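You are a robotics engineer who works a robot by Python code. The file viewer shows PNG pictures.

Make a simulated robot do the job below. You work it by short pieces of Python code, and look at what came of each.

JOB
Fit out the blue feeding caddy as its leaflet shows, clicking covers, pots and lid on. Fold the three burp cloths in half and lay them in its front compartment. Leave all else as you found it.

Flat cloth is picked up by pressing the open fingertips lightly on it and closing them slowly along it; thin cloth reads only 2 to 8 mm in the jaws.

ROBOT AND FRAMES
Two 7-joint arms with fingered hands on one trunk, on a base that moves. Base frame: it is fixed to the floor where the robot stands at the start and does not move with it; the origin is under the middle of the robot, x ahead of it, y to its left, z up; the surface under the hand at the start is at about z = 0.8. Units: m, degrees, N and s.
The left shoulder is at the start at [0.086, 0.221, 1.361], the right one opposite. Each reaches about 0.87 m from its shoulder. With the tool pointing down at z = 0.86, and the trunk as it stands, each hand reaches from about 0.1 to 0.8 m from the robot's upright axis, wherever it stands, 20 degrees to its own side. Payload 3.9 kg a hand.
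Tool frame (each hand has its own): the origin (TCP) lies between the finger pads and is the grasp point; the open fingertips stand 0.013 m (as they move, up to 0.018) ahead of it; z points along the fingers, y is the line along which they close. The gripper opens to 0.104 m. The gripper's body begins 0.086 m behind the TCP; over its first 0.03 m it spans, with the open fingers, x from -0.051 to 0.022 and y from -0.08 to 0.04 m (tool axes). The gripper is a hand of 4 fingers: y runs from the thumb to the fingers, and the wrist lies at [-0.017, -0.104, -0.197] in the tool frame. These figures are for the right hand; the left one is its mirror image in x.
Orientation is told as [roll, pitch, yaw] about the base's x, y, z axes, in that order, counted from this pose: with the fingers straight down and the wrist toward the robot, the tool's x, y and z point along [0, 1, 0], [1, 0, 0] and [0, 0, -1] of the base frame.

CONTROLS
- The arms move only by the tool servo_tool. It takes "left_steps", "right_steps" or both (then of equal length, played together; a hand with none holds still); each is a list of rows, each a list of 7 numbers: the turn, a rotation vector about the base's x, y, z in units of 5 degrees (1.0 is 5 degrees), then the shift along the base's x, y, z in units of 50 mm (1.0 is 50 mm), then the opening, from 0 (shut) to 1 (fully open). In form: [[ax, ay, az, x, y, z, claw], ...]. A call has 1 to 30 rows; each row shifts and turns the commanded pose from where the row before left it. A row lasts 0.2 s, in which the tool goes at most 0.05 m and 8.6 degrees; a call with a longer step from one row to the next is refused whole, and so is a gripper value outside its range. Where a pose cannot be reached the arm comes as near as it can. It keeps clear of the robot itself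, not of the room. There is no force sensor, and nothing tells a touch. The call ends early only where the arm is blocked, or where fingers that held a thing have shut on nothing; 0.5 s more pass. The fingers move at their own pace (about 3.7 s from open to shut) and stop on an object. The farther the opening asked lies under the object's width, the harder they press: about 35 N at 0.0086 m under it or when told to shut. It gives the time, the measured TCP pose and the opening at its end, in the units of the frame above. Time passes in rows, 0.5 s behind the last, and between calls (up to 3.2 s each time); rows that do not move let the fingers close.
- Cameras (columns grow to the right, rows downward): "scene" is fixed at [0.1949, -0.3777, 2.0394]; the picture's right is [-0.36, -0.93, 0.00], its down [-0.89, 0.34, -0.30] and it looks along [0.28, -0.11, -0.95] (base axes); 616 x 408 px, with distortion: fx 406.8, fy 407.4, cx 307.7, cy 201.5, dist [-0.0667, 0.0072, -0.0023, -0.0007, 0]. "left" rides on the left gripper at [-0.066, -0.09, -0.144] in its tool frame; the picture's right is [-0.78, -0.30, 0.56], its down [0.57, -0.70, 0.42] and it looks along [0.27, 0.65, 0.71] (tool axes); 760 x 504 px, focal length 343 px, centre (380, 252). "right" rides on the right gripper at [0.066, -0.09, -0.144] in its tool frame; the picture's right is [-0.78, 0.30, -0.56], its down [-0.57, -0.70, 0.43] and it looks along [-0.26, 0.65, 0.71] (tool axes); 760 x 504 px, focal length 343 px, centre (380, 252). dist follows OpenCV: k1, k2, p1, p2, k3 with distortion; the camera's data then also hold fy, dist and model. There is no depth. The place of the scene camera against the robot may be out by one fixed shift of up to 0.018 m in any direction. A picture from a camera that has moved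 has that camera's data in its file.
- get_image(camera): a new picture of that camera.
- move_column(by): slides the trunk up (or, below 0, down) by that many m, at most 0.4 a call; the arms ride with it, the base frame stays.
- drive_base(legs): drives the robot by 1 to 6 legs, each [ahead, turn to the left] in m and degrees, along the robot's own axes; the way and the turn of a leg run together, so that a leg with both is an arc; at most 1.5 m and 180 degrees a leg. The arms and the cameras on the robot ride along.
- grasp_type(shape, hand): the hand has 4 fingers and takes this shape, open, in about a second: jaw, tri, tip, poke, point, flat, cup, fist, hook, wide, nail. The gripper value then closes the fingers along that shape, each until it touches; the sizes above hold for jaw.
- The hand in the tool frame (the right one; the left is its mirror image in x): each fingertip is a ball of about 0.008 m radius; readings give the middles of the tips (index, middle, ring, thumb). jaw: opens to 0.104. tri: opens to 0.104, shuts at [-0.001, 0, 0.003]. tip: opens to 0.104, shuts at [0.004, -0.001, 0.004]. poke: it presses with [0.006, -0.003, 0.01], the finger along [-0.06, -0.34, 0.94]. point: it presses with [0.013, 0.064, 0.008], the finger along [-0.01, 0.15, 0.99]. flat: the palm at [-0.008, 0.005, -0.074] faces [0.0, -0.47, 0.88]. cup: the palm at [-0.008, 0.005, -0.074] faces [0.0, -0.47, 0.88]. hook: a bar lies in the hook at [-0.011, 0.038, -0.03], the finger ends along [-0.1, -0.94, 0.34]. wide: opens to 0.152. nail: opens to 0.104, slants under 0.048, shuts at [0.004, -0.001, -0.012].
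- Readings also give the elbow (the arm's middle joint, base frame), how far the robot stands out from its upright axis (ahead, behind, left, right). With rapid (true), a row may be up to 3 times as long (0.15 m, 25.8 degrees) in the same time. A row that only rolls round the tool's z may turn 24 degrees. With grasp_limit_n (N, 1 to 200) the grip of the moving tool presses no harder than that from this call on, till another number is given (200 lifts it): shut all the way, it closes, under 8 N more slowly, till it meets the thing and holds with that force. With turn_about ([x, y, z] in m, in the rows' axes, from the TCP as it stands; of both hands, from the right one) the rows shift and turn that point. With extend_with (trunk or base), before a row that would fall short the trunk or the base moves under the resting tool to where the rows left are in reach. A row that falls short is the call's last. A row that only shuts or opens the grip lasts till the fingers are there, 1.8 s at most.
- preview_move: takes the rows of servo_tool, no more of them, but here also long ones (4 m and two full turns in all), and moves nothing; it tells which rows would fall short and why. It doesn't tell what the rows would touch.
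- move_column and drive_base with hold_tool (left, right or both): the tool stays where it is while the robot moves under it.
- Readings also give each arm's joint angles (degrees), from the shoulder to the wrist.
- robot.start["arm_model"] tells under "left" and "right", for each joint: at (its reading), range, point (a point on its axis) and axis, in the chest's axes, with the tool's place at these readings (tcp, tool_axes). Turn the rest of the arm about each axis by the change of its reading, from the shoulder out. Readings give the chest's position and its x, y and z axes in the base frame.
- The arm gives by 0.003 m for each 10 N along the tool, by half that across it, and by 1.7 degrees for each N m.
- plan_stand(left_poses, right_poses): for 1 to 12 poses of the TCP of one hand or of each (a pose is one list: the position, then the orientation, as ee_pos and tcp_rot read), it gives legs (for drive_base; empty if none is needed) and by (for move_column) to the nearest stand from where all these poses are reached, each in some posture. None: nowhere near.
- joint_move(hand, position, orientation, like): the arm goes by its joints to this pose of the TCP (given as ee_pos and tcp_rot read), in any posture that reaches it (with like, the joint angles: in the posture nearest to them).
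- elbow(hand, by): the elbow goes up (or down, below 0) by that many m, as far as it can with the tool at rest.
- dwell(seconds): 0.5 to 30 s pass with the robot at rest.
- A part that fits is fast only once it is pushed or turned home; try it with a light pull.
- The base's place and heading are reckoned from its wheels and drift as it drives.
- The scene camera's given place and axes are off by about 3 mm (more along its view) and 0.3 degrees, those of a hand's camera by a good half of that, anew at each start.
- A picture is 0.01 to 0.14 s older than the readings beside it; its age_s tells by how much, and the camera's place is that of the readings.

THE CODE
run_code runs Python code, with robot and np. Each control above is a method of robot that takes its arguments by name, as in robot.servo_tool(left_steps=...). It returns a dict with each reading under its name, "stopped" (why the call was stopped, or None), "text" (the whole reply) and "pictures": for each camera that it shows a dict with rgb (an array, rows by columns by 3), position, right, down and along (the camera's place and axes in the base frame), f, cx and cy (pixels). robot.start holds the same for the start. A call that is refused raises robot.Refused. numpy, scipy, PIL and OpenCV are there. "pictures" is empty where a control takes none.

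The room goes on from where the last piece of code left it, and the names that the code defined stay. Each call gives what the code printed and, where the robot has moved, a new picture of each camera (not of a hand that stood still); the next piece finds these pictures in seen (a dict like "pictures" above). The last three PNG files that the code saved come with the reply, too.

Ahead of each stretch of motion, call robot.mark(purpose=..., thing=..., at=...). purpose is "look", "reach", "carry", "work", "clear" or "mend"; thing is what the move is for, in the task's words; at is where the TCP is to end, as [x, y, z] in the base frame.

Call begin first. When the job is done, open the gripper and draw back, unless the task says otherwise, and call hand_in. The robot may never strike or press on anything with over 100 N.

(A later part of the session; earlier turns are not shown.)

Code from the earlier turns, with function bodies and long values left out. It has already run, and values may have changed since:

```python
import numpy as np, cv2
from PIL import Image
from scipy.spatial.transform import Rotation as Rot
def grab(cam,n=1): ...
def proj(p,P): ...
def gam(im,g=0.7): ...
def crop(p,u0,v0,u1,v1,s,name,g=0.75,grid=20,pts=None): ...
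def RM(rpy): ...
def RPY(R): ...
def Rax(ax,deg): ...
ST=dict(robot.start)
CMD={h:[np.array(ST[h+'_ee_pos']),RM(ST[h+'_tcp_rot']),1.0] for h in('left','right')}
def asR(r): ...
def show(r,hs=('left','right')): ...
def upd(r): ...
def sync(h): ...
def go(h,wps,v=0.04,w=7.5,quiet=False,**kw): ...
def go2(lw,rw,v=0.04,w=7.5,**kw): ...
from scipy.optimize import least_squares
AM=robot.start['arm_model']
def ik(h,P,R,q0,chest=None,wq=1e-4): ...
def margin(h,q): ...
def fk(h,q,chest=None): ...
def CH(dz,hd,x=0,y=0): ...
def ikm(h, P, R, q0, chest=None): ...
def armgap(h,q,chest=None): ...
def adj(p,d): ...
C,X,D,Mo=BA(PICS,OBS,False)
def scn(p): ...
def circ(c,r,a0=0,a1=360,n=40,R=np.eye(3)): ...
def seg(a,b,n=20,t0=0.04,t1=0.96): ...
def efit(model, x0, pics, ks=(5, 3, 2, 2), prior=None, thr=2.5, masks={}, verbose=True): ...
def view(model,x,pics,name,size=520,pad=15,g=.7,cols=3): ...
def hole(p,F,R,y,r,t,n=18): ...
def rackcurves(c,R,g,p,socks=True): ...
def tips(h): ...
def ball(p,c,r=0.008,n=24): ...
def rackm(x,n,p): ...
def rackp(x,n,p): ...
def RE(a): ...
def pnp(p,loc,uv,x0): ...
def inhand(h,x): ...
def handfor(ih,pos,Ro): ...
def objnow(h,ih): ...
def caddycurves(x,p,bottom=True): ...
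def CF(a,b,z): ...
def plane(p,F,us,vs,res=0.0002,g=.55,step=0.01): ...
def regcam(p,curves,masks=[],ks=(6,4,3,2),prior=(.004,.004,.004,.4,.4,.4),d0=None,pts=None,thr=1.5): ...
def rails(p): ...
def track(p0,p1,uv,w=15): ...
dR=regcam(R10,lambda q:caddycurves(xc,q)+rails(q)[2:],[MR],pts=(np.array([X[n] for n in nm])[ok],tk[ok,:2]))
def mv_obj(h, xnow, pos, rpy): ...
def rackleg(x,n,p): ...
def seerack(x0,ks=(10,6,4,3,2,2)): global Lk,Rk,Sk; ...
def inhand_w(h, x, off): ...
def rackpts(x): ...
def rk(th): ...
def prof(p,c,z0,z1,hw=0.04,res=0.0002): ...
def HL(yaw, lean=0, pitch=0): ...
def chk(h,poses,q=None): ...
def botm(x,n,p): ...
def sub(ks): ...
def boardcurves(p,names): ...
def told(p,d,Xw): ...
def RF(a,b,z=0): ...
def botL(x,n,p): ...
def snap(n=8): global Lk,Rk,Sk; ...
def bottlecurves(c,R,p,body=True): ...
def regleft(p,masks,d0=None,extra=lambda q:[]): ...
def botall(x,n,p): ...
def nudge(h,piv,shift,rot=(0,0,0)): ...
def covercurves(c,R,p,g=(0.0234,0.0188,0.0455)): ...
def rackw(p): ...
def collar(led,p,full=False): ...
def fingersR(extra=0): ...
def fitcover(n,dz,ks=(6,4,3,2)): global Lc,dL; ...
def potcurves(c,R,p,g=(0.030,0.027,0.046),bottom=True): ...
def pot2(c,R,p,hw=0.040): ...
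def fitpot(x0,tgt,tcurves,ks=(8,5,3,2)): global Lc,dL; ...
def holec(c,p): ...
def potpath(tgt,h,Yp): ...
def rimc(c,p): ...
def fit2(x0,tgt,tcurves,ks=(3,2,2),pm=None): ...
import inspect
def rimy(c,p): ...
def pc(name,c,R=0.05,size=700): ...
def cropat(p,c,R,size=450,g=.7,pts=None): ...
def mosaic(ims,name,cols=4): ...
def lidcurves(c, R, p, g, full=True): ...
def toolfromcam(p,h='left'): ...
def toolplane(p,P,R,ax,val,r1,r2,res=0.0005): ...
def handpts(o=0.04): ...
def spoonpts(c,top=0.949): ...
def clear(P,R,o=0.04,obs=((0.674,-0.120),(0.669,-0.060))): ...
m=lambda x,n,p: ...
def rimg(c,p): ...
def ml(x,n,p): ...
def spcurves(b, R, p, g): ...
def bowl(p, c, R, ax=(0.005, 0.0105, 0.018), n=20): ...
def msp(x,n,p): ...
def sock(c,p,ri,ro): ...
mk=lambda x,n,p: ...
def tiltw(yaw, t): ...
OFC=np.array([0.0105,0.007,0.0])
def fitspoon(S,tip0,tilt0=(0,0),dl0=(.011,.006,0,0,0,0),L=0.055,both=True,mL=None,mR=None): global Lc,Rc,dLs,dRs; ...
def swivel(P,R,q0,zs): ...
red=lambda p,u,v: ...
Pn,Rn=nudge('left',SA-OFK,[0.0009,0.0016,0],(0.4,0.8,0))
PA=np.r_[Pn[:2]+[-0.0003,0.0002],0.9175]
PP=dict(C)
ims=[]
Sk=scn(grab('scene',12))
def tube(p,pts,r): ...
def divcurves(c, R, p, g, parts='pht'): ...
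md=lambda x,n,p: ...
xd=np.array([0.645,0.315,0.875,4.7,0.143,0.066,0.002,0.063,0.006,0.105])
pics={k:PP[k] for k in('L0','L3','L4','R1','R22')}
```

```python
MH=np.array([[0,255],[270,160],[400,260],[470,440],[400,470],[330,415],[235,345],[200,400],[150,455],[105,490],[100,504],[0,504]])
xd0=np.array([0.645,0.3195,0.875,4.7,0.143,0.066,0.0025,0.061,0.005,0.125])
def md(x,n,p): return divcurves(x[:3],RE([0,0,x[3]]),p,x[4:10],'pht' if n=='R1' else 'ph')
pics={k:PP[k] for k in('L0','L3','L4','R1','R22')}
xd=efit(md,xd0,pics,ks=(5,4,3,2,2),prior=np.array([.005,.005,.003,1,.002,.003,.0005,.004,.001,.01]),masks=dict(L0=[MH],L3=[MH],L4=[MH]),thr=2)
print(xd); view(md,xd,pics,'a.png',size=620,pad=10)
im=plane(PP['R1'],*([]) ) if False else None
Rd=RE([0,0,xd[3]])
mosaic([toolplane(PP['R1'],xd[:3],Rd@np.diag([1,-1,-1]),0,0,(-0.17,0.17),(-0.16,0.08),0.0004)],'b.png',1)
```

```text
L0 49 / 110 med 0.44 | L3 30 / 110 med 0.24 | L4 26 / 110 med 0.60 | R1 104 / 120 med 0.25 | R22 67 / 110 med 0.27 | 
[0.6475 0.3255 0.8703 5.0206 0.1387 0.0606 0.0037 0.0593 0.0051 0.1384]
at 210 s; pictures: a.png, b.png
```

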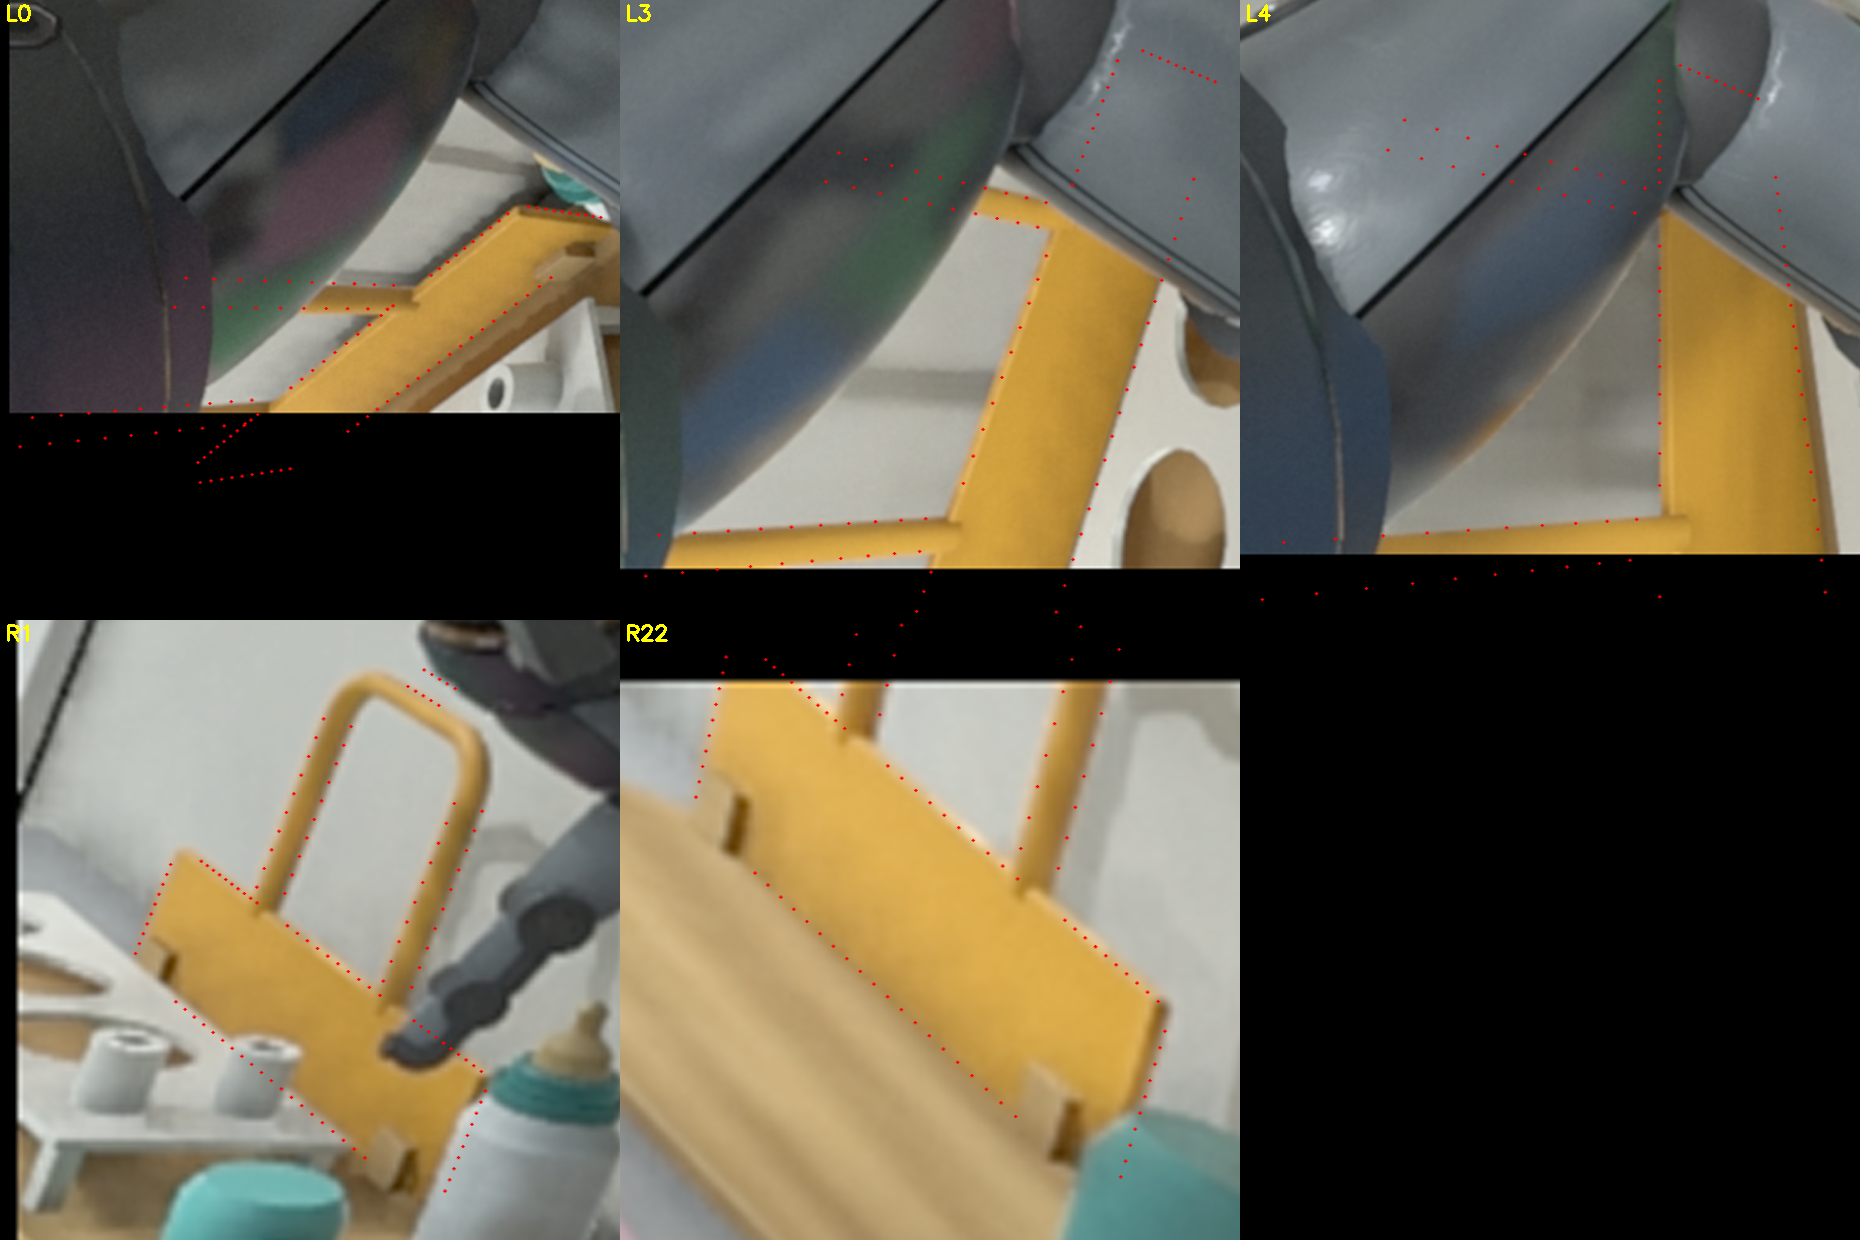

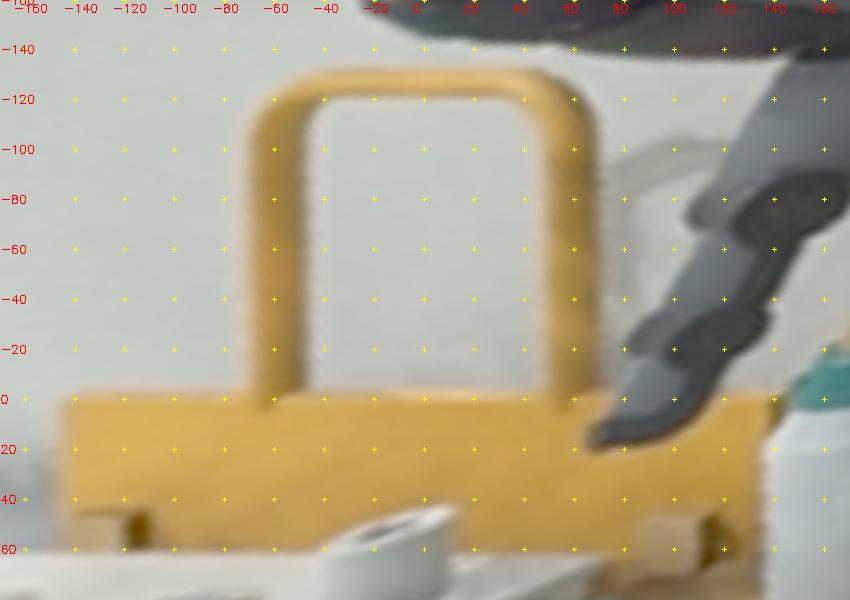

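```python
print(AM['left']['range'],AM['right']['range']); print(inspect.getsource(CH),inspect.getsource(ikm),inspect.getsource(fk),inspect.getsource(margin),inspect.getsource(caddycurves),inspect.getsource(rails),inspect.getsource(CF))
DB=np.array([0.6475,0.3255,0.9975]); DT=CF(0.032,0,0.9975); print(DT)
```

```text
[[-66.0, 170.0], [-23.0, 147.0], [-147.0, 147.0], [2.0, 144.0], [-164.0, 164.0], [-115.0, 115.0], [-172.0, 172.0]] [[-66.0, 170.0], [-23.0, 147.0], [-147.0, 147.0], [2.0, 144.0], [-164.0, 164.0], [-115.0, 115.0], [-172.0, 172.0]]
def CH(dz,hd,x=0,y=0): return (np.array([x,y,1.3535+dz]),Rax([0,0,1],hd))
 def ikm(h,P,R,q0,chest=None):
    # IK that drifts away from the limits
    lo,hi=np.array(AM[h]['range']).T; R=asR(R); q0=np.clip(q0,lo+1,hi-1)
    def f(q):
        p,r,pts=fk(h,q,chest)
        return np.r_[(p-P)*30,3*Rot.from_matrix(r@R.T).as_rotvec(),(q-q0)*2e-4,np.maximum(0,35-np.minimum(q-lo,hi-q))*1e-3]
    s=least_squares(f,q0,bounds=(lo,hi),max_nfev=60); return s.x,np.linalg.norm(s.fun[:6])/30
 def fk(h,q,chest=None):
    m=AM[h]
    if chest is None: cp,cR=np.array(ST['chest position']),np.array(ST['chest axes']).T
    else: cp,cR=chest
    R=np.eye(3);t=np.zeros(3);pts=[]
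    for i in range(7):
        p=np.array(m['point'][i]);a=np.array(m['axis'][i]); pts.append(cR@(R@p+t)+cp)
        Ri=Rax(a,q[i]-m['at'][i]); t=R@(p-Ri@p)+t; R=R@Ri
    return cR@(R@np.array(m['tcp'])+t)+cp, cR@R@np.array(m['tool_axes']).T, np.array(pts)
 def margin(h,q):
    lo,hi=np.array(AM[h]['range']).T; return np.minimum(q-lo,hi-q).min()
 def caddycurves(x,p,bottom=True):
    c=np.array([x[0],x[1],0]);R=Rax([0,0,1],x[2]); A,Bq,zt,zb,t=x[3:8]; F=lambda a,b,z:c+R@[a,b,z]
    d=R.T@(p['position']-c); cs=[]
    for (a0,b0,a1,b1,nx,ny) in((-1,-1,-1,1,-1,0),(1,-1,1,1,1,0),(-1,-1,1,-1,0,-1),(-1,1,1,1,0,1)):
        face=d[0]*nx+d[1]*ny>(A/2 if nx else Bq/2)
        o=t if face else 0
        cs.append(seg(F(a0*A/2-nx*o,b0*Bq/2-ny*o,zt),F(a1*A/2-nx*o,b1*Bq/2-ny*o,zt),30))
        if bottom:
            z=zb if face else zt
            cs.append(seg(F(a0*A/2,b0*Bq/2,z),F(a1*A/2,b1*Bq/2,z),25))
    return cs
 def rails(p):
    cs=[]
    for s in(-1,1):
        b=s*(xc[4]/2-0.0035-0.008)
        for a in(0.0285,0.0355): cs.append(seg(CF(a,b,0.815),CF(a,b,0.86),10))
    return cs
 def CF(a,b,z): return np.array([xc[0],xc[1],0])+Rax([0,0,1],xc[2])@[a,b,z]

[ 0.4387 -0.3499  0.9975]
at 210 s; pictures: none, as the robot has not moved
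```

```python
def ike(h,P,R,q0,chest=None,ez=None):
    lo,hi=np.array(AM[h]['range']).T; R=asR(R); q0=np.clip(q0,lo+1,hi-1)
    def f(q):
        p,r,pts=fk(h,q,chest)
        return np.r_[(p-P)*30,3*Rot.from_matrix(r@R.T).as_rotvec(),(q-q0)*1e-4,np.maximum(0,25-np.minimum(q-lo,hi-q))*1e-3,0 if ez is None else (pts[3][2]-ez)*0.3]
    s=least_squares(f,q0,bounds=(lo,hi),max_nfev=100); return s.x,np.linalg.norm(s.fun[:6])/30
QL=np.array([40,30,-50,100,15,-70,50.])
def rep(h,P,R,ch,q0=None,ez=1.08,tag=''):
    q0=(QL if h=='left' else QR) if q0 is None else q0
    q,e=ike(h,np.array(P),R,q0,ch,ez); pts=fk(h,q,ch)[2]
    print('  ',tag,h[0],np.round(P,3),'err %.3f m%.0f'%(e,margin(h,q)),q.round(),'elb',pts[3].round(2),'wr',pts[5].round(2),'shelf',armgap(h,q,ch)[0]); return q
for hd in(-20,-35,-45):
    ch=CH(-0.12,hd); print('heading',hd)
    for pt in(-28,):
        rep('left',DB,HL(5,0,pt),ch,tag='pick'); rep('left',DB+[0,0,0.03],HL(5,0,pt),ch,tag='lift')
        rep('left',DT+[0,0,0.07],HL(3,0,pt),ch,tag='hover'); rep('left',DT,HL(3,0,pt),ch,tag='home')
# mirror posture for the right arm
QR=QL.copy()
for sg in ([1,1,1,1,1,1,1],[1,1,-1,1,-1,1,-1]):
    p=fk('right',QL*sg,CH(0,0)); print(sg,p[0],fk('left',QL,CH(0,0))[0],RPY(p[1]),RPY(fk('left',QL,CH(0,0))[1]))
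```

```text
heading -20
   pick l [0.648 0.326 0.998] err 0.000 m23 [-28.  53.  14. 121.   7. -43.  55.] elb [0.13 0.43 1.08] wr [0.46 0.33 1.12] shelf 0.057
   lift l [0.648 0.326 1.028] err 0.000 m20 [-27.  53.  17. 124.  12. -47.  51.] elb [0.14 0.43 1.08] wr [0.46 0.33 1.15] shelf 0.029
   hover l [ 0.439 -0.35   1.068] err 0.000 m0 [  86.    0.  -84.   84.   27. -115.  116.] elb [ 0.38 -0.02  1.21] wr [ 0.25 -0.34  1.19] shelf 0.102
   home l [ 0.439 -0.35   0.997] err 0.000 m5 [  58.  -11.  -73.   72.  -12. -110.   99.] elb [ 0.31 -0.    1.08] wr [ 0.25 -0.34  1.12] shelf 0.209
heading -35
   pick l [0.648 0.326 0.998] err 0.000 m18 [-45.  35.  34. 126.  13. -39.  44.] elb [0.12 0.38 1.07] wr [0.46 0.33 1.12] shelf 0.059
   lift l [0.648 0.326 1.028] err 0.000 m15 [-45.  36.  38. 129.  18. -44.  41.] elb [0.13 0.38 1.07] wr [0.46 0.33 1.15] shelf 0.031
   hover l [ 0.439 -0.35   1.068] err 0.000 m0 [  42.   -8.  -49.   85.  -42. -115.   75.] elb [ 0.3  -0.04  1.03] wr [ 0.25 -0.34  1.19] shelf 0.247
   home l [ 0.439 -0.35   0.997] err 0.000 m0 [  43.    0.  -60.   84.  -29. -115.   90.] elb [ 0.33 -0.02  1.03] wr [ 0.25 -0.34  1.12] shelf 0.235
heading -45
   pick l [0.648 0.326 0.998] err 0.000 m16 [-50.  21.  46. 127.  21. -38.  32.] elb [0.12 0.33 1.06] wr [0.46 0.33 1.12] shelf 0.06
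   lift l [0.648 0.326 1.028] err 0.000 m14 [-49.  22.  50. 130.  26. -43.  29.] elb [0.12 0.34 1.06] wr [0.46 0.33 1.15] shelf 0.032
   hover l [ 0.439 -0.35   1.068] err 0.000 m5 [  31.   -9.  -37.   93.  -58. -110.   66.] elb [ 0.26 -0.06  1.  ] wr [ 0.25 -0.34  1.19] shelf 0.247
   home l [ 0.439 -0.35   0.997] err 0.000 m6 [  27.   -3.  -43.   90.  -52. -109.   78.] elb [ 0.28 -0.03  0.98] wr [ 0.25 -0.34  1.12] shelf 0.261
[1, 1, 1, 1, 1, 1, 1] [ 0.6359 -0.0281  1.0642] [0.636  0.0286 1.0642] [-2.3149 -8.4403 13.5567] [  2.303   -8.4474 -13.5629]
[1, 1, -1, 1, -1, 1, -1] [ 0.4403 -0.7516  1.3786] [0.636  0.0286 1.0642] [-51.5166 -23.2731 -16.022 ] [  2.303   -8.4474 -13.5629]
at 210 s; pictures: none, as the robot has not moved
```

```python
def best(h,P,R,ch,ez=None,q0=QL):
    lo,hi=np.array(AM[h]['range']).T; R=asR(R)
    def f(q):
        p,r,pts=fk(h,q,ch)
        return np.r_[(p-P)*30,3*Rot.from_matrix(r@R.T).as_rotvec(),(q-q0)*5e-5,np.maximum(0,35-np.minimum(q-lo,hi-q))*1e-3,max(0,pts[3][2]-(ez or 1.13))*1.0]
    s=least_squares(f,q0,bounds=(lo,hi),max_nfev=80); q=s.x; return q,np.linalg.norm(s.fun[:6])/30
for pt in(-24,):
  for dz in(-0.12,0.0):
    for d in(0,0.12,0.22):
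      for hd in(-20,-35):
        ch=CH(dz,hd,-0.94*d,0.34*d); o=[]
        for P,yw in((DB+[0,0,0.03],5),(DT+[0,0,0.07],3),(DT,3)):
            q,e=best('left',P,HL(yw,0,pt),ch); o.append('e%.3f m%2.0f q2 %3.0f q4 %3.0f q6 %4.0f sh%.3f'%(e,margin('left',q),q[1],q[3],q[5],armgap('left',q,ch)[0]))
        print('L',pt,dz,d,hd,' | '.join(o))
for dz in(-0.12,0.0):
    for d in(0,0.12,0.22):
      for hd in(-20,0,20):
        ch=CH(dz,hd,-0.94*d,0.34*d); o=[]
        for P,yw in((DB+[0,0,0.03],5),(DT+[0,0,0.07],3),(DT,3)):
            q,e=best('right',P,HL(yw,0,-24),ch); o.append('e%.3f m%2.0f q2 %3.0f q4 %3.0f q6 %4.0f sh%.3f'%(e,margin('right',q),q[1],q[3],q[5],armgap('right',q,ch)[0]))
        print('R',dz,d,hd,' | '.join(o))
```

```text
L -24 -0.12 0 -20 e0.000 m20 q2  51 q4 124 q6  -54 sh0.015 | e0.000 m 0 q2  -0 q4  84 q6 -115 sh0.106 | e0.000 m 4 q2  -4 q4  78 q6 -111 sh0.147
L -24 -0.12 0 -35 e0.000 m15 q2  28 q4 129 q6  -58 sh0.018 | e0.000 m 4 q2 -14 q4  85 q6 -111 sh0.236 | e0.000 m 8 q2 -11 q4  82 q6 -107 sh0.248
L -24 -0.12 0.12 -20 e0.000 m41 q2  52 q4 103 q6  -55 sh0.015 | e0.000 m 5 q2 -18 q4  47 q6  -93 sh0.236 | e0.000 m 9 q2 -14 q4  45 q6  -89 sh0.248
L -24 -0.12 0.12 -35 e0.000 m34 q2  43 q4 110 q6  -56 sh0.017 | e0.000 m11 q2   1 q4  70 q6 -104 sh0.236 | e0.000 m15 q2   3 q4  67 q6 -100 sh0.248
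L -24 -0.12 0.22 -20 e0.000 m64 q2  57 q4  80 q6  -47 sh0.015 | e0.011 m 3 q2 -20 q4  20 q6  -59 sh0.239 | e0.016 m 1 q2 -22 q4  20 q6  -53 sh0.251
L -24 -0.12 0.22 -35 e0.000 m55 q2  55 q4  89 q6  -51 sh0.016 | e0.000 m18 q2  -5 q4  39 q6  -84 sh0.236 | e0.000 m22 q2  -1 q4  36 q6  -81 sh0.248
L -24 0.0 0 -20 e0.000 m32 q2  36 q4 112 q6  -40 sh0.016 | e0.000 m 0 q2 -23 q4  62 q6  -96 sh0.236 | e0.000 m 2 q2 -21 q4  53 q6  -91 sh0.248
L -24 0.0 0 -35 e0.000 m26 q2  20 q4 118 q6  -40 sh0.018 | e0.000 m11 q2  -9 q4  78 q6 -104 sh0.234 | e0.000 m15 q2  -5 q4  71 q6 -100 sh0.228
L -24 0.0 0.12 -20 e0.000 m53 q2  39 q4  91 q6  -41 sh0.016 | e0.000 m 0 q2 -23 q4  32 q6  -81 sh0.236 | e0.002 m 0 q2 -23 q4  24 q6  -72 sh0.248
L -24 0.0 0.12 -35 e0.000 m46 q2  36 q4  98 q6  -40 sh0.016 | e0.000 m11 q2 -12 q4  56 q6  -87 sh0.236 | e0.000 m12 q2 -11 q4  47 q6  -82 sh0.248
L -24 0.0 0.22 -20 e0.000 m42 q2  19 q4  65 q6  -38 sh0.020 | e0.022 m 0 q2 -22 q4  20 q6  -49 sh0.237 | e0.035 m 0 q2 -20 q4  19 q6  -42 sh0.245
L -24 0.0 0.22 -35 e0.000 m59 q2  36 q4  77 q6  -39 sh0.017 | e0.001 m15 q2  -8 q4  24 q6  -73 sh0.236 | e0.004 m 2 q2 -11 q4  17 q6  -58 sh0.248
R -0.12 0 -20 e0.061 m 0 q2 -23 q4  44 q6  -29 sh0.035 | e0.000 m 6 q2  11 q4 138 q6  -81 sh0.239 | e0.000 m10 q2  71 q4 134 q6  -37 sh0.251
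R -0.12 0 0 e0.003 m 0 q2 -23 q4  30 q6  -54 sh0.014 | e0.012 m 0 q2 -23 q4 144 q6 -113 sh0.201 | e0.000 m 0 q2  54 q4 144 q6  -36 sh0.252
R -0.12 0 20 e0.000 m30 q2   7 q4  64 q6  -81 sh0.012 | e0.032 m 0 q2   6 q4 144 q6 -115 sh0.212 | e0.001 m 0 q2  10 q4 142 q6 -115 sh0.054
R -0.12 0.12 -20 e0.098 m 0 q2 -23 q4  29 q6  -19 sh0.077 | e0.000 m30 q2  25 q4 114 q6  -68 sh0.242 | e0.000 m33 q2  41 q4 111 q6  -49 sh0.254
R -0.12 0.12 0 e0.028 m 0 q2 -21 q4  20 q6  -27 sh0.040 | e0.000 m16 q2  15 q4 128 q6  -81 sh0.235 | e0.000 m21 q2  69 q4 123 q6  -33 sh0.251
R -0.12 0.12 20 e0.000 m25 q2   2 q4  41 q6  -62 sh0.013 | e0.000 m 8 q2  33 q4 136 q6  -61 sh0.242 | e0.000 m11 q2  25 q4 133 q6  -53 sh0.255
R -0.12 0.22 -20 e0.148 m 0 q2 -23 q4  21 q6  -15 sh0.132 | e0.000 m53 q2  45 q4  91 q6  -47 sh0.241 | e0.000 m57 q2  40 q4  87 q6  -41 sh0.255
R -0.12 0.22 0 e0.073 m 0 q2 -13 q4  17 q6  -17 sh0.079 | e0.000 m37 q2  55 q4 107 q6  -53 sh0.241 | e0.000 m40 q2  56 q4 104 q6  -40 sh0.254
R -0.12 0.22 20 e0.009 m 2 q2   3 q4  20 q6  -30 sh0.023 | e0.000 m28 q2  37 q4 116 q6  -66 sh0.240 | e0.000 m32 q2  50 q4 112 q6  -40 sh0.255
R 0.0 0 -20 e0.091 m 0 q2 -23 q4  39 q6  -24 sh0.028 | e0.000 m14 q2  42 q4 130 q6  -45 sh0.241 | e0.000 m24 q2  43 q4 120 q6  -33 sh0.253
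R 0.0 0 0 e0.021 m 0 q2 -23 q4  28 q6  -41 sh0.016 | e0.000 m 3 q2  27 q4 141 q6  -45 sh0.242 | e0.000 m13 q2  26 q4 131 q6  -33 sh0.256
R 0.0 0 20 e0.000 m 9 q2 -14 q4  41 q6  -61 sh0.012 | e0.002 m 0 q2  24 q4 144 q6  -23 sh0.241 | e0.000 m 0 q2 126 q4 120 q6  -46 sh0.255
R 0.0 0.12 -20 e0.131 m 0 q2 -23 q4  27 q6  -18 sh0.076 | e0.000 m37 q2  36 q4 107 q6  -44 sh0.241 | e0.000 m45 q2  37 q4  99 q6  -32 sh0.254
R 0.0 0.12 0 e0.055 m 0 q2 -20 q4  17 q6  -22 sh0.038 | e0.000 m24 q2  39 q4 120 q6  -44 sh0.241 | e0.000 m32 q2  39 q4 112 q6  -32 sh0.255
R 0.0 0.12 20 e0.000 m13 q2  -5 q4  15 q6  -44 sh0.013 | e0.000 m16 q2  21 q4 128 q6  -47 sh0.238 | e0.000 m24 q2  19 q4 120 q6  -38 sh0.248
R 0.0 0.22 -20 e0.180 m 0 q2 -23 q4  20 q6  -15 sh0.135 | e0.000 m38 q2  15 q4  81 q6  -49 sh0.234 | e0.000 m42 q2  19 q4  73 q6  -36 sh0.247
R 0.0 0.22 0 e0.104 m 0 q2 -13 q4  15 q6  -17 sh0.078 | e0.000 m45 q2  37 q4  99 q6  -45 sh0.242 | e0.000 m52 q2  39 q4  92 q6  -33 sh0.256
R 0.0 0.22 20 e0.032 m 0 q2   3 q4  17 q6  -21 sh0.032 | e0.000 m35 q2  34 q4 109 q6  -46 sh0.238 | e0.000 m43 q2  34 q4 101 q6  -34 sh0.251
at 210 s; pictures: none, as the robot has not moved
```

```python
def two(c,yaw,pt,toe=12,hw=0.10,z=None):
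    c=np.array(c,float); e=Rax([0,0,1],yaw)@[0,1,0]
    return (c+hw*e,HL(yaw-toe,0,pt)),(c-hw*e,HL(yaw+toe,0,pt))
def ev(ch,c,yaw,pt,toe=12):
    o=[];mm=999
    for h,(P,R) in zip(('left','right'),two(c,yaw,pt,toe)):
        q,e=best(h,P,R,ch,ez=1.16); m_=margin(h,q) if e<0.002 else -1000*e; mm=min(mm,m_); o.append('%s%3.0f'%(h[0],m_))
    return ' '.join(o)
sites=dict(pink=(0.385,-0.052,0.81),green=(0.362,0.228,0.81),blue=(0.338,0.51,0.81),cadF=(0.29,-0.356,0.93),cadB=(0.40,-0.352,0.83))
for (bx,by) in((0,0),(-0.12,0.04)):
  for dz in(-0.12,):
    for n,c in sites.items():
        b=np.degrees(np.arctan2(c[1]-by,c[0]-bx))
        print((bx,by),dz,n,' || '.join('hd%3.0f %s'%(hd,ev(CH(dz,hd,bx,by),c,4,-5 if n[0]!='c' else -15)) for hd in np.round((b+np.array([-30,-20,-10,0,10,20,30]))/5)*5))
```

```text
(0, 0) -0.12 pink hd-40 l  5 r 36 || hd-30 l  7 r 30 || hd-20 l 10 r 24 || hd-10 l 15 r 18 || hd  0 l 20 r 14 || hd 10 l 25 r 11 || hd 20 l 31 r 10
(0, 0) -0.12 green hd  0 l 16 r 35 || hd 10 l 18 r 35 || hd 20 l 21 r 29 || hd 30 l 25 r 24 || hd 40 l 31 r 17 || hd 50 l 38 r 13 || hd 60 l 44 r  8
(0, 0) -0.12 blue hd 25 l 55 r 14 || hd 35 l 61 r 28 || hd 45 l 60 r 20 || hd 55 l 48 r 21 || hd 65 l -3 r 22 || hd 75 l-22 r 18 || hd 85 l-43 r 17
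(0, 0) -0.12 cadF hd-80 l 12 r 37 || hd-70 l 15 r 45 || hd-60 l 14 r 39 || hd-50 l 13 r 30 || hd-40 l 12 r 23 || hd-30 l 10 r 16 || hd-20 l  8 r 12
(0, 0) -0.12 cadB hd-70 l  8 r 28 || hd-60 l 27 r 38 || hd-50 l 23 r 52 || hd-40 l 28 r 49 || hd-30 l 27 r 41 || hd-20 l 25 r 34 || hd-10 l 23 r 30
(-0.12, 0.04) -0.12 pink hd-40 l 14 r 35 || hd-30 l 19 r 46 || hd-20 l 24 r 43 || hd-10 l 30 r 35 || hd -0 l 38 r 29 || hd 10 l 43 r 24 || hd 20 l 35 r 22
(-0.12, 0.04) -0.12 green hd-10 l 23 r 35 || hd  0 l 26 r 41 || hd 10 l 30 r 39 || hd 20 l 36 r 32 || hd 30 l 44 r 25 || hd 40 l 46 r 19 || hd 50 l 35 r 14
(-0.12, 0.04) -0.12 blue hd 15 l 59 r 13 || hd 25 l 67 r 29 || hd 35 l 55 r 34 || hd 45 l 45 r 31 || hd 55 l-10 r 30 || hd 65 l-31 r 29 || hd 75 l-54 r 28
(-0.12, 0.04) -0.12 cadF hd-75 l -5 r 16 || hd-65 l  0 r 35 || hd-55 l 18 r 46 || hd-45 l  3 r 52 || hd-35 l 16 r 43 || hd-25 l 15 r 36 || hd-15 l 16 r 30
(-0.12, 0.04) -0.12 cadB hd-65 l 21 r-37 || hd-55 l 27 r-15 || hd-45 l 30 r 35 || hd-35 l 33 r 51 || hd-25 l 32 r 59 || hd-15 l 28 r 59 || hd -5 l 14 r 52
at 210 s; pictures: none, as the robot has not moved
```

```python
for d,hd in((0.08,-40),(0.11,-35),(0.11,-42),(0.14,-38)):
    ch=CH(-0.12,hd,-0.94*d,0.34*d); o=[]
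    for P,yw in((DB,5),(DB+[0,0,0.026],5),(DT+[0,0,0.07]-OFC,3),(DT-OFC,3)):
        q,e=best('left',P,HL(yw,0,-25),ch); o.append('m%2.0f %s sh%.3f'%(margin('left',q),q.round().astype(int),armgap('left',q,ch)[0]))
    print(d,hd,'\n    '.join(o))
    qr=np.array(ST['right_joint angles'])
    for P,R in(([0.437,-0.582,0.95],RM([8,-28,33])),([0.42,-0.555,0.945],RM([8,-28,30])),([0.43,-0.56,0.95],RM([15,-35,25]))):
        q,e=ikm('right',np.array(P),R,qr,ch); print('      right',P,round(e,3),q.round(),round(margin('right',q)))
```

```text
0.08 -40 m28 [-31  36  38 116  18 -49  34] sh0.049
    m26 [-31  38  40 118  21 -52  33] sh0.024
    m 8 [  45   -6  -36   78  -41 -107   73] sh0.250
    m12 [  40   -4  -41   75  -38 -103   81] sh0.262
      right [0.437, -0.582, 0.95] 0.029 [ 68.  21. -11.  21.  90. -66. -81.] 19
      right [0.42, -0.555, 0.945] 0.013 [ 67.  21.  -9.  21.  90. -72. -80.] 19
      right [0.43, -0.56, 0.95] 0.021 [ 65.  20.  -1.  21.  90. -70. -79.] 19
0.11 -35 m34 [-19  41  29 110  15 -51  35] sh0.049
    m33 [-20  44  30 111  18 -54  35] sh0.024
    m 9 [  57   -1  -47   70  -21 -106   83] sh0.250
    m13 [  54    1  -55   67  -17 -102   92] sh0.262
      right [0.437, -0.582, 0.95] 0.033 [ 67.  25.  -9.  21.  90. -64. -81.] 19
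      right [0.42, -0.555, 0.945] 0.017 [ 66.  25.  -7.  21.  90. -70. -80.] 19
      right [0.43, -0.56, 0.95] 0.025 [ 64.  24.   1.  21.  90. -68. -79.] 19
0.11 -42 m33 [-28  38  38 111  18 -49  34] sh0.049
    m31 [-31  42  40 113  21 -51  37] sh0.024
    m11 [  47   -3  -32   76  -39 -104   73] sh0.250
    m15 [  42   -1  -38   73  -37 -100   81] sh0.262
      right [0.437, -0.582, 0.95] 0.044 [ 69.  18. -14.  21.  91. -57. -80.] 19
      right [0.42, -0.555, 0.945] 0.027 [ 69.  17. -12.  21.  90. -63. -79.] 19
      right [0.43, -0.56, 0.95] 0.035 [ 67.  17.  -4.  21.  90. -61. -78.] 19
0.14 -38 m39 [-18  42  30 105  16 -50  34] sh0.049
    m37 [-17  44  32 107  18 -53  34] sh0.024
    m12 [  56    1  -41   67  -24 -103   81] sh0.250
    m16 [ 53   3 -49  64 -20 -99  89] sh0.262
      right [0.437, -0.582, 0.95] 0.049 [ 69.  21. -14.  21.  91. -53. -80.] 19
      right [0.42, -0.555, 0.945] 0.032 [ 68.  20. -12.  21.  90. -59. -79.] 19
      right [0.43, -0.56, 0.95] 0.04 [ 66.  20.  -4.  21.  90. -57. -78.] 19
at 210 s; pictures: none, as the robot has not moved
```

```python
BX,BY=0.0018-0.15*np.cos(np.radians(20.1)),0.0015+0.15*np.sin(np.radians(20.1)); print(BX,BY)
for dz,hd in((-0.12,15),(-0.12,20),(-0.12,25)):
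    ch=CH(dz,hd,BX,BY); print(dz,hd)
    for P,yw in((DB,5),(DB+[0,0,0.026],5),(DT+[0,0,0.07],3),(DT,3)):
        q,e=best('right',P,HL(yw,0,-25),ch); print('   R e%.3f m%2.0f %s sh%.3f'%(e,margin('right',q),q.round().astype(int),armgap('right',q,ch)[0]),fk('right',q,ch)[2][3].round(2))
    for P,R in(([0.42,0.56,1.0],RM([-8,-28,-28])),([0.42,-0.06,0.95],RM([-8,-28,-33]))):
        q,e=best('left',np.array(P),R,ch); print('   L e%.3f m%2.0f %s sh%.3f'%(e,margin('left',q),q.round().astype(int),armgap('left',q,ch)[0]),fk('left',q,ch)[2][3].round(2))
ql,_=ik('left',PA+[-0.01,0,0.088],Rax([0,1,0],-10)@Rn,np.array(ST['left_joint angles']),None,wq=3e-4)
qr,_=ik('right',np.array([0.45,-0.52,1.05]),HL(10,0,-25),np.array(ST['right_joint angles']),None,wq=3e-4); print(ql.round(),qr.round())
for hd in(-20,-10,0,10,20):
    ch=CH(-0.12,hd,BX,BY); print(hd,'L',fk('left',ql,ch)[0].round(3),armgap('left',ql,ch)[0],'R',fk('right',qr,ch)[0].round(3),armgap('right',qr,ch)[0])
Image.fromarray(gam(C['R1']['rgb'],.75)).save('a.png')
```

```text
-0.13906413781420637 0.05304895418784241
-0.12 15
   R e0.001 m14 [  88   -8 -128   16   67  -40   92] sh0.046 [0.21 0.06 1.18]
   R e0.000 m15 [ 84  -6 -88  17  33 -46  83] sh0.020 [0.22 0.05 1.19]
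   R e0.000 m15 [  1  18  45 129  36 -81 -12] sh0.236 [ 0.04 -0.24  0.97]
   R e0.000 m19 [-28  38  30 125  41 -46   9] sh0.259 [-0.07 -0.35  1.04]
   L e0.000 m43 [ 29  42   7  75  90 -72 -48] sh0.155 [-0.02  0.5   1.07]
   L e0.000 m35 [ 44  12 -68  92   6 -36  51] sh0.218 [0.08 0.35 1.03]
-0.12 20
   R e0.000 m24 [ 69   1 -49  31  -7 -53  78] sh0.045 [0.24 0.04 1.14]
   R e0.000 m23 [ 69   0 -41  33 -11 -55  72] sh0.020 [0.24 0.04 1.14]
   R e0.000 m14 [ -3  18  52 130  39 -81 -12] sh0.236 [ 0.04 -0.24  0.97]
   R e0.000 m17 [-32  32  37 127  44 -48   4] sh0.259 [-0.07 -0.33  1.03]
   L e0.000 m47 [ 37  42  -4  70  95 -68 -50] sh0.153 [-0.03  0.51  1.09]
   L e0.000 m34 [ 55  11 -78  88   5 -31  65] sh0.218 [0.09 0.36 1.08]
-0.12 25
   R e0.000 m38 [ 65  15 -57  47   0 -60  81] sh0.045 [0.27 0.01 1.13]
   R e0.000 m37 [ 64  14 -50  49  -2 -63  76] sh0.020 [0.27 0.01 1.13]
   R e0.000 m13 [-13  21  57 131  45 -76  -9] sh0.238 [ 0.02 -0.26  0.98]
   R e0.000 m16 [-32  24  46 128  47 -53  -4] sh0.255 [-0.06 -0.29  1.01]
   L e0.000 m46 [ 44  36  -8  63  93 -69 -52] sh0.151 [-0.02  0.51  1.1 ]
   L e0.000 m31 [ 69   8 -91  81   0 -25  87] sh0.219 [0.1  0.36 1.13]
[ 94.   1. -90.  61.  54. -52.  50.] [  9.  39.  13. 114.  65. -66. -18.]
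-20 L [ 0.359 -0.406  1.005] 0.227 R [ 0.314 -0.464  1.05 ] 0.373
-10 L [ 0.431 -0.312  1.005] 0.163 R [ 0.397 -0.378  1.05 ] 0.279
0 L [ 0.486 -0.208  1.005] 0.113 R [ 0.463 -0.278  1.05 ] 0.19
10 L [ 0.521 -0.095  1.005] 0.078 R [ 0.512 -0.169  1.05 ] 0.115
20 L [0.537 0.022 1.005] 0.059 R [ 0.54  -0.052  1.05 ] 0.057
at 210 s; pictures: a.png
```

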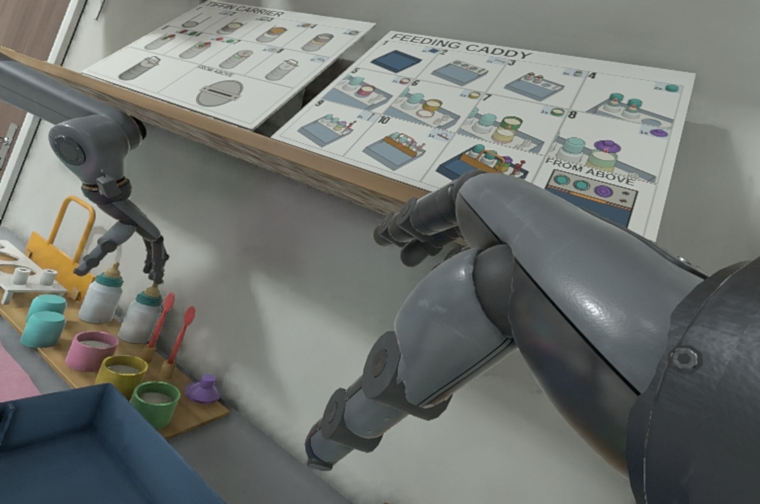

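```python
sync('right'); CMD['right'][2]=1.0
ty=Rn[:,1]
robot.mark(purpose='clear',thing='spoon',at=list(map(float,PA+[-0.01,0,0.088])))
go('left',[(PA+[0,0,0.002],Rn,0.2,1),(PA+[0,0,0.002]+0.002*ty,Rn,0.22,1),(PA+[0.001,0,0.018]+0.003*ty,Rn,0.33,2)],quiet=True)
Rup=Rax([0,1,0],-10)@Rn
r=go2([(PA+[0.001,0,0.05]+0.002*ty,Rn,0.35,1),(PA+[0,0,0.08],Rn,0.35,1),(PA+[-0.01,0,0.09],Rup,0.35,2)],[([0.36,-0.565,1.03],None,0.8,4)])
Sk=scn(grab('scene',8)); crop(Sk,195,190,355,345,6,'a.png',grid=0)
```

```text
left pos [ 0.4956 -0.4615  1.0077] rot [16.2, -5.1, -62.7] open 0.0363 err [ 0.2 -0.   0.2] angerr [-0.2 -0.2  0.1] 
   q [97.8, 1.5, -95.3, 61.8, 57.5, -49.8, 53.6] elb [0.3718, -0.0271, 1.2572]
right pos [ 0.3608 -0.565   1.0301] rot [7.9, -27.9, 32.9] open 0.0806 err [0.8 0.  0.1] angerr [-0.1 -0.  -0. ] 
   q [7.6, 57.4, 17.8, 89.2, 113.6, -81.2, -53.6] elb [-0.0419, -0.4851, 1.0911]
  stopped None t 212.7 chest [0.0008, -0.0005, 1.2336] base [0.0018, 0.0015, -20.1]
at 213 s; pictures: scene, right, left, a.png
```

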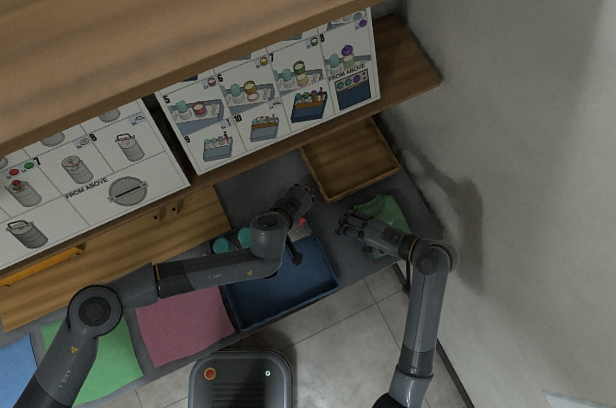

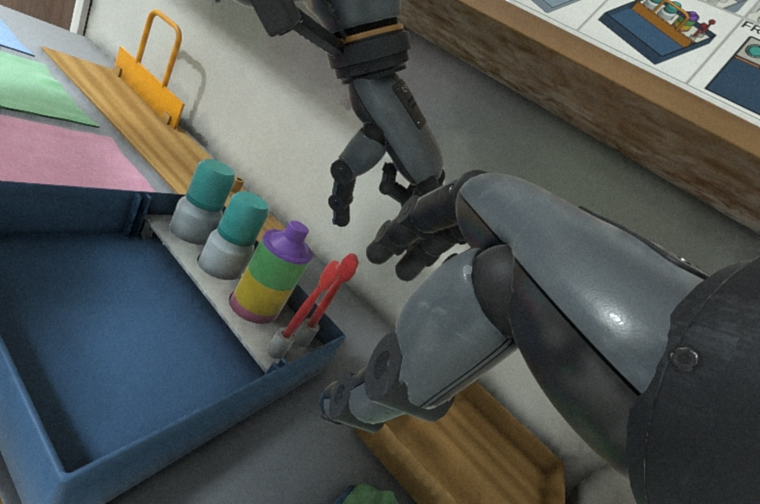

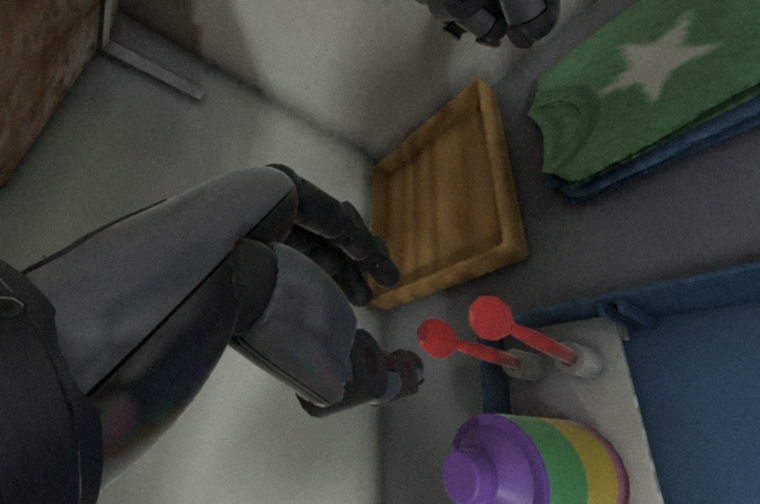

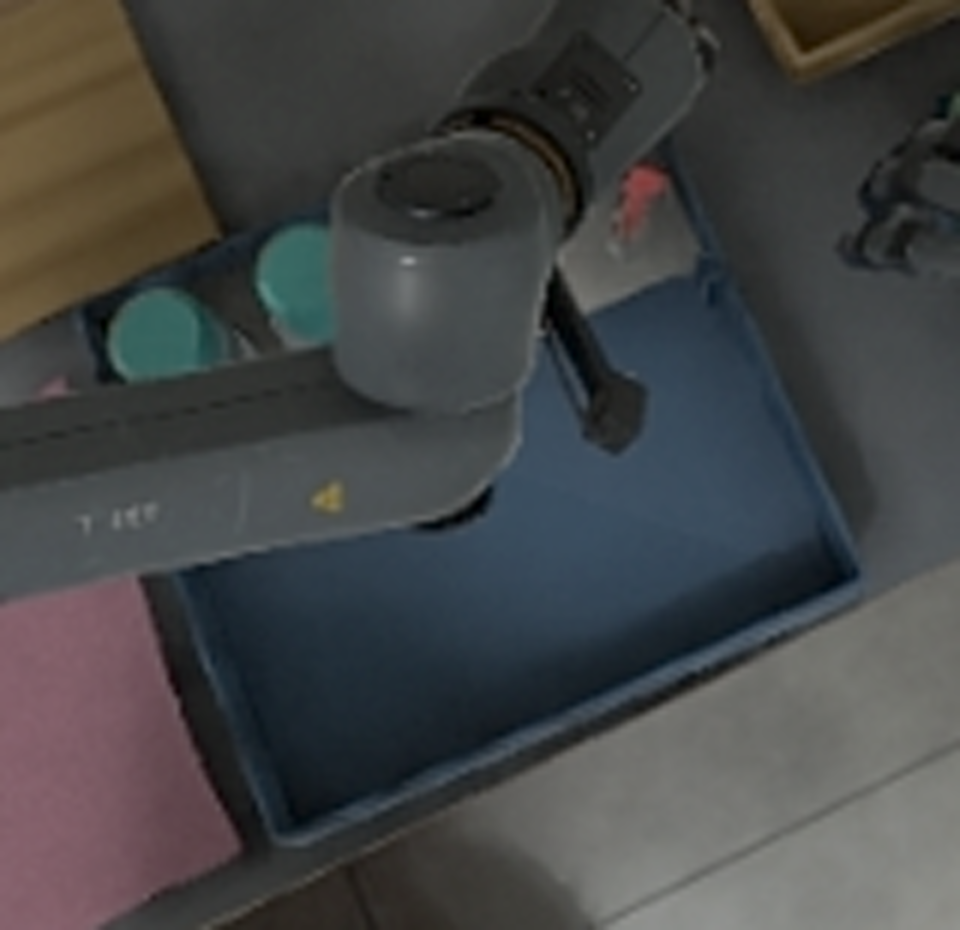

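```python
R25=grab('right',12); L25=grab('left',8); S25=Sk
ql=np.array(ST['left_joint angles']); qr=np.array(ST['right_joint angles'])
g=[]
for hd in(-20,-10,0,10,20,25):
    ch=CH(-0.12,hd,BX,BY); g+=[armgap('left',ql,ch)[0],armgap('right',qr,ch)[0]]; print(hd,'L',fk('left',ql,ch)[0].round(3),g[-2],'R',fk('right',qr,ch)[0].round(3),g[-1])
if min(g)>0.025:
    robot.mark(purpose='reach',thing='orange divider',at=list(map(float,DB)))
    r=upd(robot.drive_base(legs=[[-0.15,0],[0,45]])); sync('left'); sync('right'); show(r)
```

```text
-20 L [ 0.359 -0.405  1.008] 0.228 R [ 0.224 -0.51   1.031] 0.432
-10 L [ 0.431 -0.312  1.008] 0.164 R [ 0.317 -0.438  1.031] 0.317
0 L [ 0.486 -0.207  1.008] 0.113 R [ 0.395 -0.352  1.031] 0.209
10 L [ 0.521 -0.095  1.008] 0.078 R [ 0.457 -0.253  1.031] 0.115
20 L [0.537 0.022 1.008] 0.059 R [ 0.501 -0.145  1.031] 0.039
25 L [0.537 0.081 1.008] 0.056 R [ 0.516 -0.088  1.031] 0.009
at 213 s; pictures: none, as the robot has not moved
```

```python
robot.mark(purpose='reach',thing='orange divider',at=list(map(float,DB)))
r=upd(robot.drive_base(legs=[[-0.15,0],[0,41.5]])); sync('left'); sync('right'); show(r)
```

```text
left pos [0.5354 0.0501 1.0071] rot [16.2, -5.0, -19.9] open 0.0363 err [0. 0. 0.] angerr [0. 0. 0.] 
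   q [97.7, 1.4, -95.2, 61.6, 57.6, -49.7, 53.4] elb [0.15, 0.285, 1.2559]
right pos [ 0.506  -0.1173  1.0305] rot [8.0, -28.0, 75.7] open 0.0834 err [0. 0. 0.] angerr [0. 0. 0.] 
   q [7.5, 57.3, 17.9, 89.3, 113.6, -81.3, -53.5] elb [0.157, -0.3322, 1.0912]
  stopped None t 216.2 chest [-0.1417, 0.0516, 1.2338] base [-0.1388, 0.0523, 22.6]
at 216 s; pictures: scene, right, left
```

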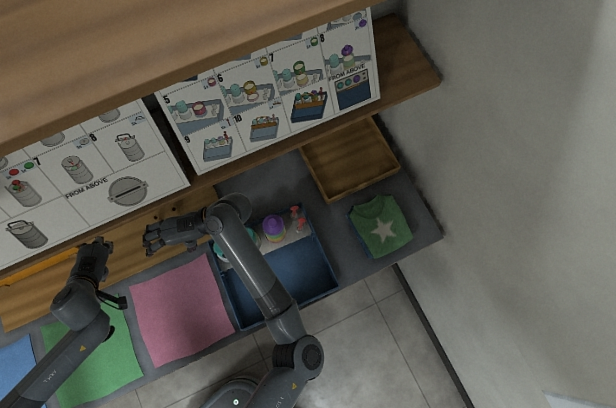

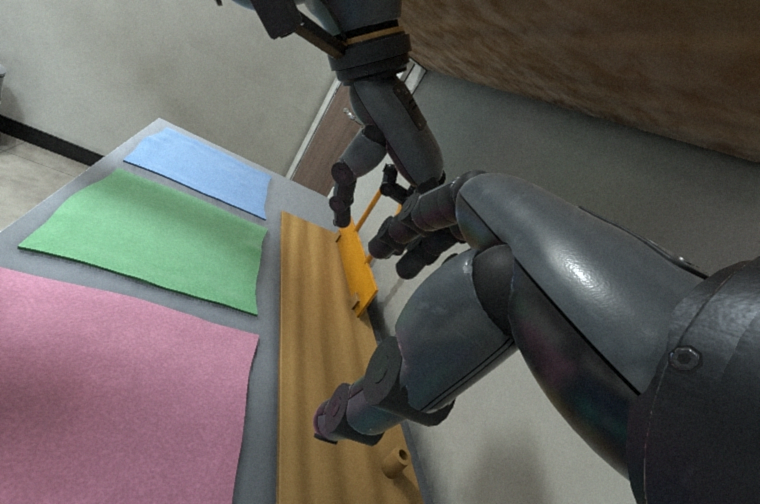

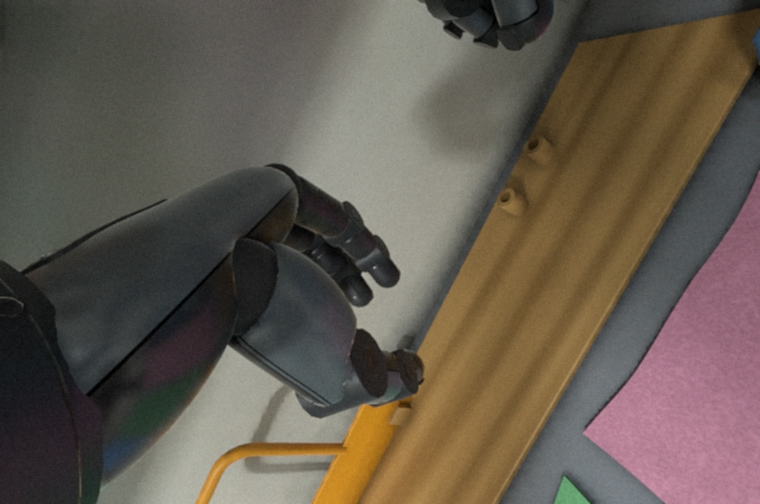

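```python
L26=grab('left',10); R26=grab('right',10); S26=scn(grab('scene',10))
xd[9]=0.127; xd[2]=0.871; xd[4]=0.142; xd[5]=0.063; xd[6]=0.0028; xd[1]=0.3262
def stands(p): return [circ([0.6686,-0.0621,0.837],0.0056,0,330,12),circ([0.6737,-0.1208,0.837],0.0056,0,330,12)]
def wc(p): return divcurves(xd[:3],RE([0,0,xd[3]]),p,xd[4:10],'pht')+stands(p)
def ovl(p,cs,name=None,g=.7,s=2):
    im=cv2.resize(gam(p['rgb'],g),None,fx=s,fy=s,interpolation=cv2.INTER_CUBIC); P=np.vstack(cs); ok=(P-p['position'])@p['along']>0.02
    for q in (proj(p,P[ok])+.5)*s-.5:
        if abs(q).max()<1e4: cv2.circle(im,(int(q[0]*16),int(q[1]*16)),20,(255,0,0),-1,cv2.LINE_AA,4)
    if name: Image.fromarray(im).save(name)
    return im
CL=np.array([[0.518,-0.168,.808],[0.502,0.078,.808],[0.268,-0.182,.808],[0.252,0.062,.808],[0.495,0.115,.808],[0.477,0.360,.808],[0.245,0.098,.808],[0.469,0.395,.808]])
ovl(adj(L26,[0.006,0.007,0,0,0,0]),wc(L26)+[CL],'a.png'); ovl(R26,wc(R26)+[CL],'b.png'); print(dR)
```

```text
[0.0014 0.0015 0.0023 0.0066 0.2045 0.4525]
at 216 s; pictures: a.png, b.png
```

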